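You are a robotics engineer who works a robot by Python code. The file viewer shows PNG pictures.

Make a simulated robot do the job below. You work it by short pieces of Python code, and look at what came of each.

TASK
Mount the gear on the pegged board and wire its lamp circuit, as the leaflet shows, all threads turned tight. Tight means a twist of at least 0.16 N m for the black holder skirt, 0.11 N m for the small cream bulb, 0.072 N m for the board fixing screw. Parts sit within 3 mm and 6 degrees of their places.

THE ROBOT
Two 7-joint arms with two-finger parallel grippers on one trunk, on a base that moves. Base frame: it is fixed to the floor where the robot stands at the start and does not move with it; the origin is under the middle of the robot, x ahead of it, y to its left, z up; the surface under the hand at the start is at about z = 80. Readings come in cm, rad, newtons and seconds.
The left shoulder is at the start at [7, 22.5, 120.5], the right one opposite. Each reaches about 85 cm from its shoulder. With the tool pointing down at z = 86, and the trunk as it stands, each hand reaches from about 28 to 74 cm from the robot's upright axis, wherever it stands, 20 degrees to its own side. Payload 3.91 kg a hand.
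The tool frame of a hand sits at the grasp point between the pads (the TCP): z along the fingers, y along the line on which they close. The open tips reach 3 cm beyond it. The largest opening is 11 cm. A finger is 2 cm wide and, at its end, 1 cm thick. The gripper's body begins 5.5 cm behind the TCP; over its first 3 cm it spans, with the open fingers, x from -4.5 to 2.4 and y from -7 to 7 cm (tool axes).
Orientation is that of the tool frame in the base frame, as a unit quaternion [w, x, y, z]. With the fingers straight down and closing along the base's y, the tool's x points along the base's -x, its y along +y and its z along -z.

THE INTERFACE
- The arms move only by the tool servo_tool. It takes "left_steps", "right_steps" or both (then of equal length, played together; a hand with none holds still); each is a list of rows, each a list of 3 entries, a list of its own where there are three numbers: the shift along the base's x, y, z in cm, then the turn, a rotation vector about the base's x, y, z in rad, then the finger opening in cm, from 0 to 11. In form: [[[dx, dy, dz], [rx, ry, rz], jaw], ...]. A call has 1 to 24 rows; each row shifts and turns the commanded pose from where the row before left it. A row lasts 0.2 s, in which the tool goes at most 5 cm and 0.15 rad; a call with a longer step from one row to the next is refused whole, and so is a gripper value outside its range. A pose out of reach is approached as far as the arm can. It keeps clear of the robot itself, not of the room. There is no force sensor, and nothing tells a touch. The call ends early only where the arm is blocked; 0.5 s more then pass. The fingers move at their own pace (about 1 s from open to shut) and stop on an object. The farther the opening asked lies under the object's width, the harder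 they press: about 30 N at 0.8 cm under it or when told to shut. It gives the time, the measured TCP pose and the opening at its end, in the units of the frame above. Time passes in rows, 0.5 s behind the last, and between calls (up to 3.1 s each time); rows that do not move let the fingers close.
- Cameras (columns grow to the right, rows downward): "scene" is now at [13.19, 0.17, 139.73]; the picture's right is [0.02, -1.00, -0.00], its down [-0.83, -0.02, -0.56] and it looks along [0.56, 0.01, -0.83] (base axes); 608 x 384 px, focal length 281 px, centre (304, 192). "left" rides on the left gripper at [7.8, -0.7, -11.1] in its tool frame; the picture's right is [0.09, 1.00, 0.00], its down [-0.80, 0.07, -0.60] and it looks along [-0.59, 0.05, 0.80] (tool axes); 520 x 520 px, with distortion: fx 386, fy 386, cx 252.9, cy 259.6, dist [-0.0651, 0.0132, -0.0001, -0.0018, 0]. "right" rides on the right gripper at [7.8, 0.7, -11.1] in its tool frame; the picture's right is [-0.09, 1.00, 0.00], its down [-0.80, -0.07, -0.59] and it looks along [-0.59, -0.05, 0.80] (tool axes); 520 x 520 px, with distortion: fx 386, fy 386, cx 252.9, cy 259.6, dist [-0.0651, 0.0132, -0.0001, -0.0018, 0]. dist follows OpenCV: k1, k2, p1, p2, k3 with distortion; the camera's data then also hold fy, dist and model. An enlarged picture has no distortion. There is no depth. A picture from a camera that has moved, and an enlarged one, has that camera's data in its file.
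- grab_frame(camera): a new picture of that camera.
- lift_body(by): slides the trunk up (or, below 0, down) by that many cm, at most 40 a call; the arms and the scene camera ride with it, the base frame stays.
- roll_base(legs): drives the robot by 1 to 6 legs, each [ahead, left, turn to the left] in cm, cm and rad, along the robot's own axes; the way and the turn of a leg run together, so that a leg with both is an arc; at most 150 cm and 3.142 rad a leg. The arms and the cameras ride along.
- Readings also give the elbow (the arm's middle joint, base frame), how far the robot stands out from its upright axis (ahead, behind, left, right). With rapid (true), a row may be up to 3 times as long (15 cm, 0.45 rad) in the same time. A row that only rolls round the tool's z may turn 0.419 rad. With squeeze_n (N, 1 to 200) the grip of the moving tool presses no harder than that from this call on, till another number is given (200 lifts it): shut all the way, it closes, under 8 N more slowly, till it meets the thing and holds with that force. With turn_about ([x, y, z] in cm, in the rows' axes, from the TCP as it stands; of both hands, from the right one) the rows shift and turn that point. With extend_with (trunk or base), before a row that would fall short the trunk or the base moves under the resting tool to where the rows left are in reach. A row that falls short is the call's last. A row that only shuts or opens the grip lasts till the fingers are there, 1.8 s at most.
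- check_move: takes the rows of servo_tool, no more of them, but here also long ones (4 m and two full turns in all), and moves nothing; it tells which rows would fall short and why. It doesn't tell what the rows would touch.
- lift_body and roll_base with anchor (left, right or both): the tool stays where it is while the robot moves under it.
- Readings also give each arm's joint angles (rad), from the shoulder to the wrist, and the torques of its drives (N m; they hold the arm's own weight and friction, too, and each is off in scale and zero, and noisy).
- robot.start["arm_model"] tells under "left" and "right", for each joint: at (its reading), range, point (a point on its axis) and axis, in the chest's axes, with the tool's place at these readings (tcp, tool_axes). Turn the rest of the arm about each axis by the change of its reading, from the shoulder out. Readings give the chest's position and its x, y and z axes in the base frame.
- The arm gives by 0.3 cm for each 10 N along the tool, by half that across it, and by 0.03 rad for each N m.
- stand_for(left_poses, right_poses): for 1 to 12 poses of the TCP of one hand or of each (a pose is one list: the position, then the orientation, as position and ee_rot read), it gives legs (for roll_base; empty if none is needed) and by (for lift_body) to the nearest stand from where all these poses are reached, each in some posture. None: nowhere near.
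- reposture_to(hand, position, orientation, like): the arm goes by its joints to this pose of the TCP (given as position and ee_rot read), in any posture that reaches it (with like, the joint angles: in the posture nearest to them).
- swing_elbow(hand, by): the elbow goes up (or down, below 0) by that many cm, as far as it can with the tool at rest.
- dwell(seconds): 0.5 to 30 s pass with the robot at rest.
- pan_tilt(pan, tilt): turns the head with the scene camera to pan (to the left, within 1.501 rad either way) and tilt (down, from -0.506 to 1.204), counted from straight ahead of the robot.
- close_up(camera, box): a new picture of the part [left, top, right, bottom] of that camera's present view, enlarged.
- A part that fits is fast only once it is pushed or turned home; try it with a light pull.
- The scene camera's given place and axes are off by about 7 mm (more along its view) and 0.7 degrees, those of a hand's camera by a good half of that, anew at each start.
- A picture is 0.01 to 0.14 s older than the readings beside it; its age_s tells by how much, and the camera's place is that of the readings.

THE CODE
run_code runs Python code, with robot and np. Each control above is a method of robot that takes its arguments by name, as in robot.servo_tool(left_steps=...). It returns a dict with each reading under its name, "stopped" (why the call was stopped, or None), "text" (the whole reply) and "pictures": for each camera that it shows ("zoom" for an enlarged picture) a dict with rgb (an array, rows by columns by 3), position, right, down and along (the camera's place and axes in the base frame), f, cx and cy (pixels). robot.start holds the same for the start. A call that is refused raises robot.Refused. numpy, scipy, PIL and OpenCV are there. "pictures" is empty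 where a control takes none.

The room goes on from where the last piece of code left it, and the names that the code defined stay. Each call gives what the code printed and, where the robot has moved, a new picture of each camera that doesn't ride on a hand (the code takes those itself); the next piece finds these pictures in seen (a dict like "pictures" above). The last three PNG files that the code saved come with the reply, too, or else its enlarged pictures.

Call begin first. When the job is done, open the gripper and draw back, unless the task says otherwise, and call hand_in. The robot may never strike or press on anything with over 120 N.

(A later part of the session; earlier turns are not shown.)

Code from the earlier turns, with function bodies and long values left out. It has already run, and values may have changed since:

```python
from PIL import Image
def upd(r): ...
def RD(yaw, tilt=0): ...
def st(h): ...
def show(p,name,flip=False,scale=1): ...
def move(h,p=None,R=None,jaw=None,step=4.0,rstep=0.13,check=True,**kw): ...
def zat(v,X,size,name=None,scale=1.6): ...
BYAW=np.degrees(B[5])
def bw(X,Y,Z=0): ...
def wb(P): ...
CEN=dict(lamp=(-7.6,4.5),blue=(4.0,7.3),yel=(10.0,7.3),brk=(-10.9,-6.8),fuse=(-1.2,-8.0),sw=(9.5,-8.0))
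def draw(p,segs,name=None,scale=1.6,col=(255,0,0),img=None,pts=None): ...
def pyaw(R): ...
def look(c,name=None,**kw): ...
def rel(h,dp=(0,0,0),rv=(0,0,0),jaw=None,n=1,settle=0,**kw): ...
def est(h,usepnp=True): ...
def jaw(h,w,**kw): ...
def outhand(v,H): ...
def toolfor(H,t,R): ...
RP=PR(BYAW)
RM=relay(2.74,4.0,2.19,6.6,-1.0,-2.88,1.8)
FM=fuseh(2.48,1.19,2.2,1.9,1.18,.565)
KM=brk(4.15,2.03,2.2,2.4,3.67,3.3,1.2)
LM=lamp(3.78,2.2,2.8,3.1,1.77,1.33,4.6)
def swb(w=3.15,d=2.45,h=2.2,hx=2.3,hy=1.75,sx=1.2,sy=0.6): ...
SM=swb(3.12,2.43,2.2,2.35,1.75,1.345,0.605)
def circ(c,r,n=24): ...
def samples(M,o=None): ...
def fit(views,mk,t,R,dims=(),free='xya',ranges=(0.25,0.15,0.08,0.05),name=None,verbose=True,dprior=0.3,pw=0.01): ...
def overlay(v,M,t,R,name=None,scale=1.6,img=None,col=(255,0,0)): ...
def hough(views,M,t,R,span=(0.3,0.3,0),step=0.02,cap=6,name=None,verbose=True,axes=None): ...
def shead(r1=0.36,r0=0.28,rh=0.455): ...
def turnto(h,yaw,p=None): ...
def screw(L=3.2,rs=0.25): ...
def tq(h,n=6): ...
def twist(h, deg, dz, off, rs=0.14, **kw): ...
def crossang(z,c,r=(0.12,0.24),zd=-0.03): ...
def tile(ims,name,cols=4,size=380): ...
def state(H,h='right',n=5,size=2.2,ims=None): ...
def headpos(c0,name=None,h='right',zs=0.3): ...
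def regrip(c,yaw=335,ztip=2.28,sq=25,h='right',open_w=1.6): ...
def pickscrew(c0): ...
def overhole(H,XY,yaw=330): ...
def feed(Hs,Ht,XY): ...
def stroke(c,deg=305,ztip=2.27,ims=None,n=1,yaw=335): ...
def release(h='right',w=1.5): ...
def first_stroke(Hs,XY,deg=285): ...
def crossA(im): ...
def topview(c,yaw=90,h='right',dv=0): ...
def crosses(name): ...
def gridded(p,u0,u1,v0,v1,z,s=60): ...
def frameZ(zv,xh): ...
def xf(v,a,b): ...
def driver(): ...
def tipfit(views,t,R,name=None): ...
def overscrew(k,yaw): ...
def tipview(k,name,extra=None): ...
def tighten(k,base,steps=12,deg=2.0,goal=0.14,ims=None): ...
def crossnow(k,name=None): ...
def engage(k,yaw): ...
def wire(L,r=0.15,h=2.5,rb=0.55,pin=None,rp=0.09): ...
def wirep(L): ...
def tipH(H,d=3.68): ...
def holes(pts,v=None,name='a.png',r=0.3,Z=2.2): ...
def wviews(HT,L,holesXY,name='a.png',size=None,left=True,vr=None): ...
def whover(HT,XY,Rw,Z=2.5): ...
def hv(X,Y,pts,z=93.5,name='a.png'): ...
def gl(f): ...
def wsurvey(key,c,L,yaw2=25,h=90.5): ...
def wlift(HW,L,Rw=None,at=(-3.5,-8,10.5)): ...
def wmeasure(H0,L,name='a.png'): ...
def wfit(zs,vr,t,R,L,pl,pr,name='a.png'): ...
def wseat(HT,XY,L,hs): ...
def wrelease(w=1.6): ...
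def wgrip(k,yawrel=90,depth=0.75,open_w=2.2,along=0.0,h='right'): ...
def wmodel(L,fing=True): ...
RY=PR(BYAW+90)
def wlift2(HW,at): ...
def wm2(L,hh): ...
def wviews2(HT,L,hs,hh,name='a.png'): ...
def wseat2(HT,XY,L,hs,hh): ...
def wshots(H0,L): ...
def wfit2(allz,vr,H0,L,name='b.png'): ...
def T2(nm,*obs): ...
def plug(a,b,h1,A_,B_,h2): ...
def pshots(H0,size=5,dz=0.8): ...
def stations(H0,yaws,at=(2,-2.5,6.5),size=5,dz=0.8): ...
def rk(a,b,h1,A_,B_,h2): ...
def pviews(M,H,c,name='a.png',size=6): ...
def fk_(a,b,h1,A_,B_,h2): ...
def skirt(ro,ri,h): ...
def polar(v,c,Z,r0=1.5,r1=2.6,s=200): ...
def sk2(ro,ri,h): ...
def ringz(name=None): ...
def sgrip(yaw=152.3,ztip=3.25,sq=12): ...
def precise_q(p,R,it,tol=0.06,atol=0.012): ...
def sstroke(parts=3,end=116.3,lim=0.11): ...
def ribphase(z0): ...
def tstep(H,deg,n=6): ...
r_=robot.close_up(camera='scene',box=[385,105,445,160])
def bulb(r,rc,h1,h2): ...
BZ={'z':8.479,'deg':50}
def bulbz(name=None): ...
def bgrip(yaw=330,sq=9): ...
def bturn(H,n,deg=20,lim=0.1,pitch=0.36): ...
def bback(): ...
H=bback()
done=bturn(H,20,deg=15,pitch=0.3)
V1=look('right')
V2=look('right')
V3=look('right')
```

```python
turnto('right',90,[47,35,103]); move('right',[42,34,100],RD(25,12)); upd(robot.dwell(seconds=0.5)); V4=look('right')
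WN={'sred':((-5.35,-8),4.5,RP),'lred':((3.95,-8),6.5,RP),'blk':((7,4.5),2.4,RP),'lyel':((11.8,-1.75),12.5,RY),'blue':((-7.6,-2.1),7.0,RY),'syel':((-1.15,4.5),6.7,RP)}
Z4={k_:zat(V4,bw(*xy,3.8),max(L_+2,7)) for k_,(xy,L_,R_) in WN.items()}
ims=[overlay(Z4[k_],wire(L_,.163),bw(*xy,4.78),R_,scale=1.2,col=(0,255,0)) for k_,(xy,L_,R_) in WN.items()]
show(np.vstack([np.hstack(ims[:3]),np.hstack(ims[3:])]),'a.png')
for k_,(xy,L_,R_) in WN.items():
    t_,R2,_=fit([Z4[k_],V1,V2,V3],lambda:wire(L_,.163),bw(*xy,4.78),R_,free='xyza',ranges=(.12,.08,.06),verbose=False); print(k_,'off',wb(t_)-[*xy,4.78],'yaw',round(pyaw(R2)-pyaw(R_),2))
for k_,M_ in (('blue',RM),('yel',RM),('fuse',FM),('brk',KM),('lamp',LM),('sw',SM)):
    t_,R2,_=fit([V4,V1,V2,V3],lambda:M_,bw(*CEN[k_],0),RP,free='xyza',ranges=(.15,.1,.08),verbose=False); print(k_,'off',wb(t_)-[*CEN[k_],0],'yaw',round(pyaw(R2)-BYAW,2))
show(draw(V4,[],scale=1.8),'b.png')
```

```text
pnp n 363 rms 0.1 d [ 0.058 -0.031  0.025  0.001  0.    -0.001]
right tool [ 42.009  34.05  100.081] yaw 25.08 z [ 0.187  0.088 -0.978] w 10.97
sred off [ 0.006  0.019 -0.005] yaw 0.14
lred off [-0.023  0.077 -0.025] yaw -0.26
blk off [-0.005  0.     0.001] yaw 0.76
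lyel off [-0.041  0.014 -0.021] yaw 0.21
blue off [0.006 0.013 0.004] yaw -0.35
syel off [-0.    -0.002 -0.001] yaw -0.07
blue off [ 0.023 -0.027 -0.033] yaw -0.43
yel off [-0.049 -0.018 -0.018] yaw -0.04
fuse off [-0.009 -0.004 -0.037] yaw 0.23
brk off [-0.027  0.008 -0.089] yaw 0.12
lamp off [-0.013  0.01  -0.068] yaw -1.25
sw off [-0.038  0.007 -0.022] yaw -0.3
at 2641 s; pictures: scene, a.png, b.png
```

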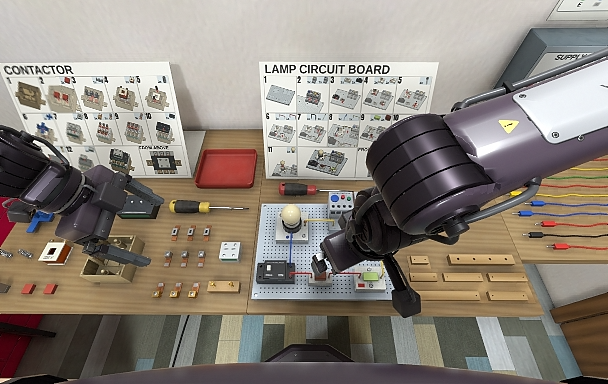

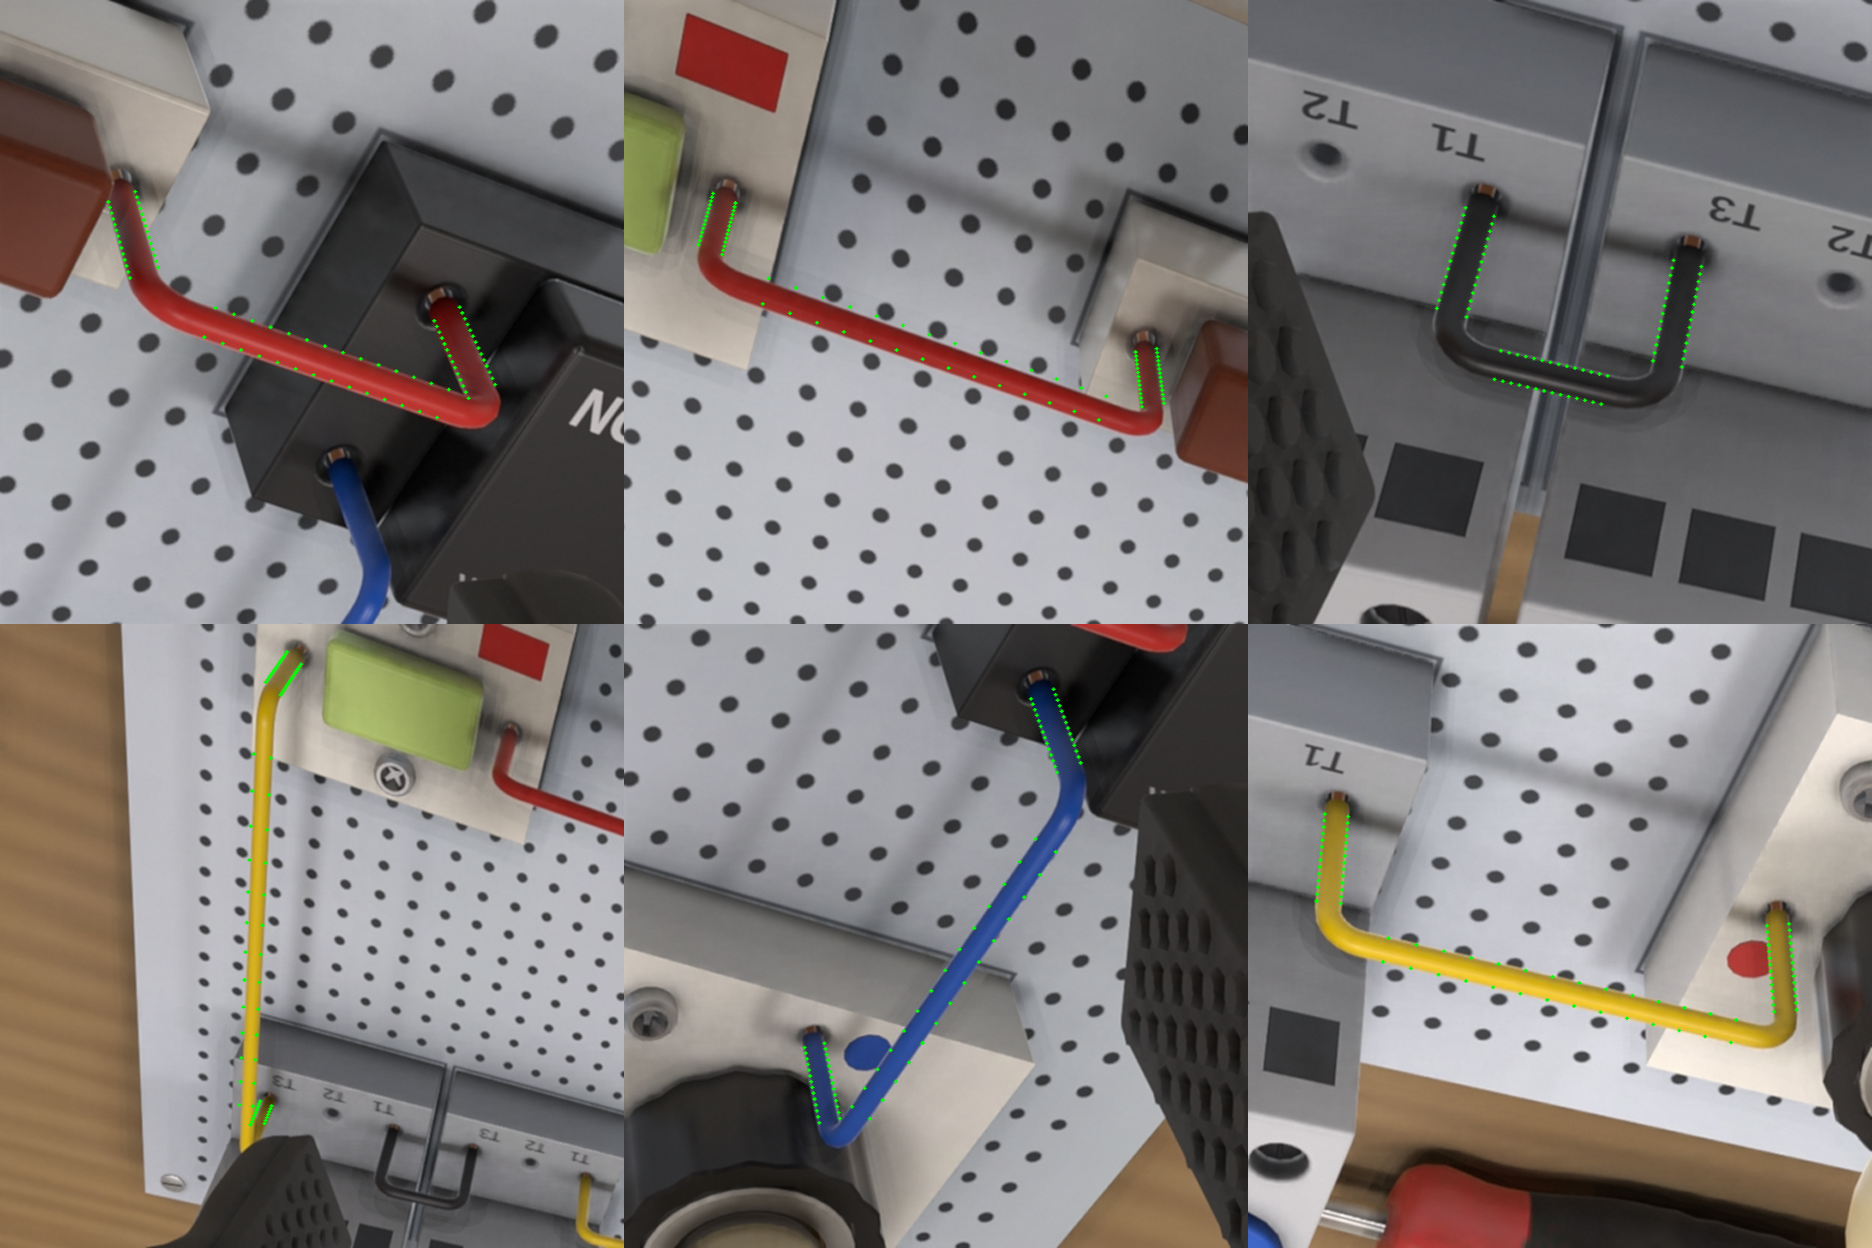

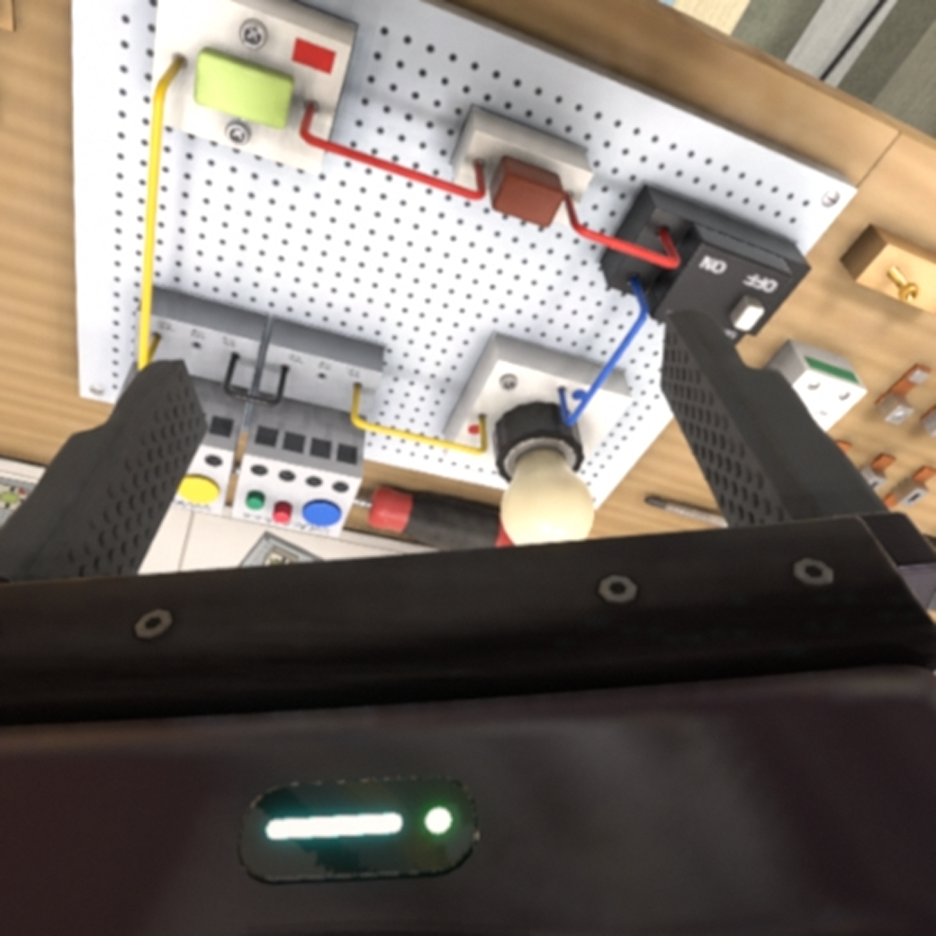

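```python
move('right',[43,26,106],RD(60)); move('right',[44,10,108],RD(80),jaw=11)
move('left',[47,72,108],RD(-88,10),jaw=11)
upd(robot.dwell(seconds=2)); st('left'); st('right')
r_=robot.close_up(camera='scene',box=[215,130,455,315]); Image.fromarray(r_['pictures']['zoom']['rgb']).resize((1440,1110),Image.BICUBIC).save('a.png')
```

```text
CHECK: right hand would fall short: row 5 (row 5: joint 3, 5 at its end (1 is at the shoulder); short by 1.0 cm and 0.017 rad; another posture of the arm reaches the last pose; with extend_with the robot looks for a place from which the rows are in reach)
Traceback (most recent call last):
  File "code217", line 1, in <module>
    move('right',[43,26,106],RD(60)); move('right',[44,10,108],RD(80),jaw=11)
                                      ~~~~^^^^^^^^^^^^^^^^^^^^^^^^^^^^^^^^^^^
  File "code15", line 7, in move
    if 'every row is in reach' not in tx: print('CHECK:',tx); raise RuntimeError('unreachable')
                                                              ^^^^^^^^^^^^^^^^^^^^^^^^^^^^^^^^^
RuntimeError: unreachable
at 2642 s; pictures: scene
```

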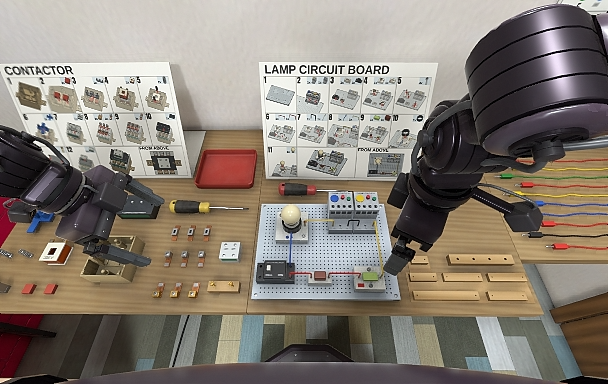

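```python
move('right',[49,10,105],RD(80),jaw=11)
r=upd(robot.lift_body(by=6)); upd(robot.dwell(seconds=2)); st('left'); st('right')
r_=robot.close_up(camera='scene',box=[215,135,455,320]); Image.fromarray(r_['pictures']['zoom']['rgb']).resize((1440,1110),Image.BICUBIC).save('a.png')
```

```text
left t 2647.6 p [ 47.    70.08 107.21] z [ 0.036 -0.42  -0.907] yaw -84.8 w 10.95 q [ 1.96  1.59 -1.97  2.18 -1.28  0.32  0.72] tq [7.49, -3.43, 8.33, 0.89, 0.53, 0.25, -0.02]
right t 2647.6 p [ 48.96   9.98 111.06] z [-0.001 -0.001 -1.   ] yaw 80.3 w 10.97 q [ 2.36  1.2  -2.28  2.17 -1.46  0.24  1.05] tq [9.8, -5.3, 6.83, -0.33, 0.09, 0.04, -0.01]
at 2648 s; pictures: scene, a.png
```

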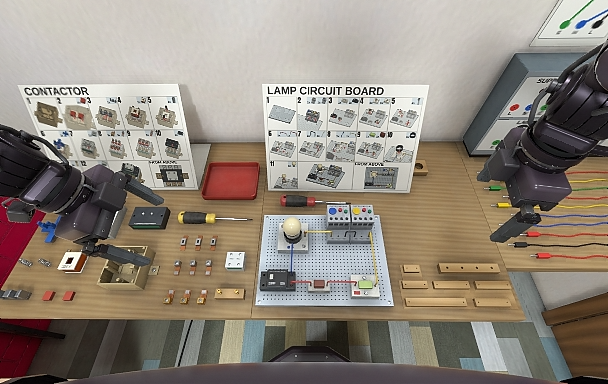

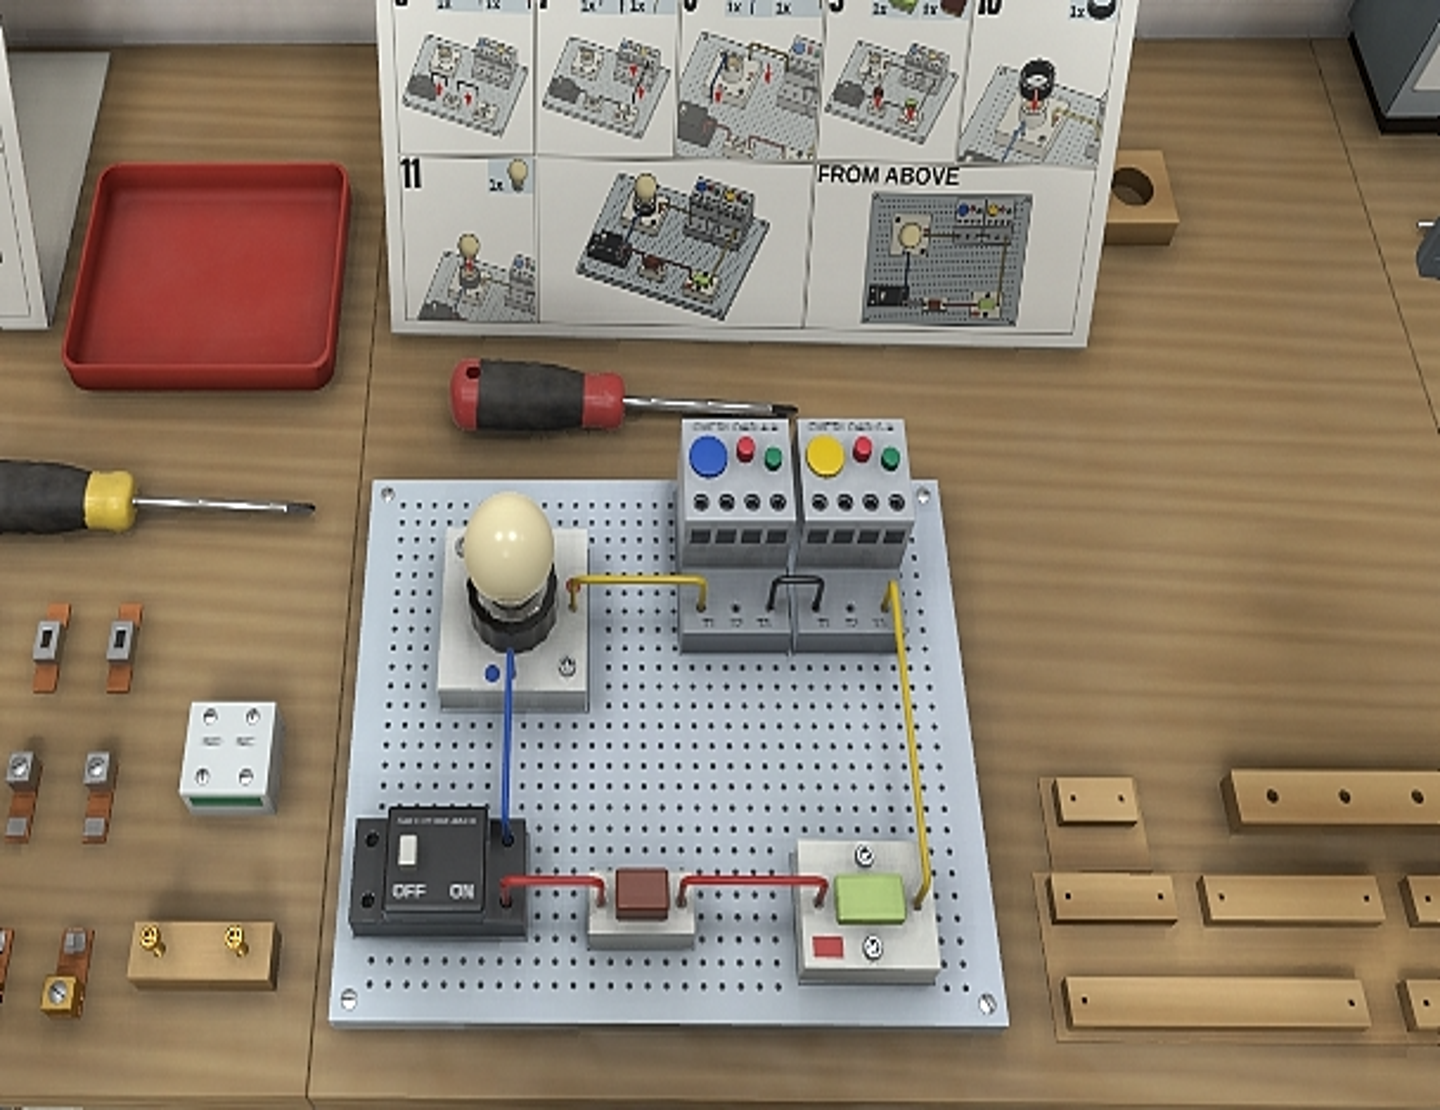

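Request:
hand_in()

```text
Handed in.
```

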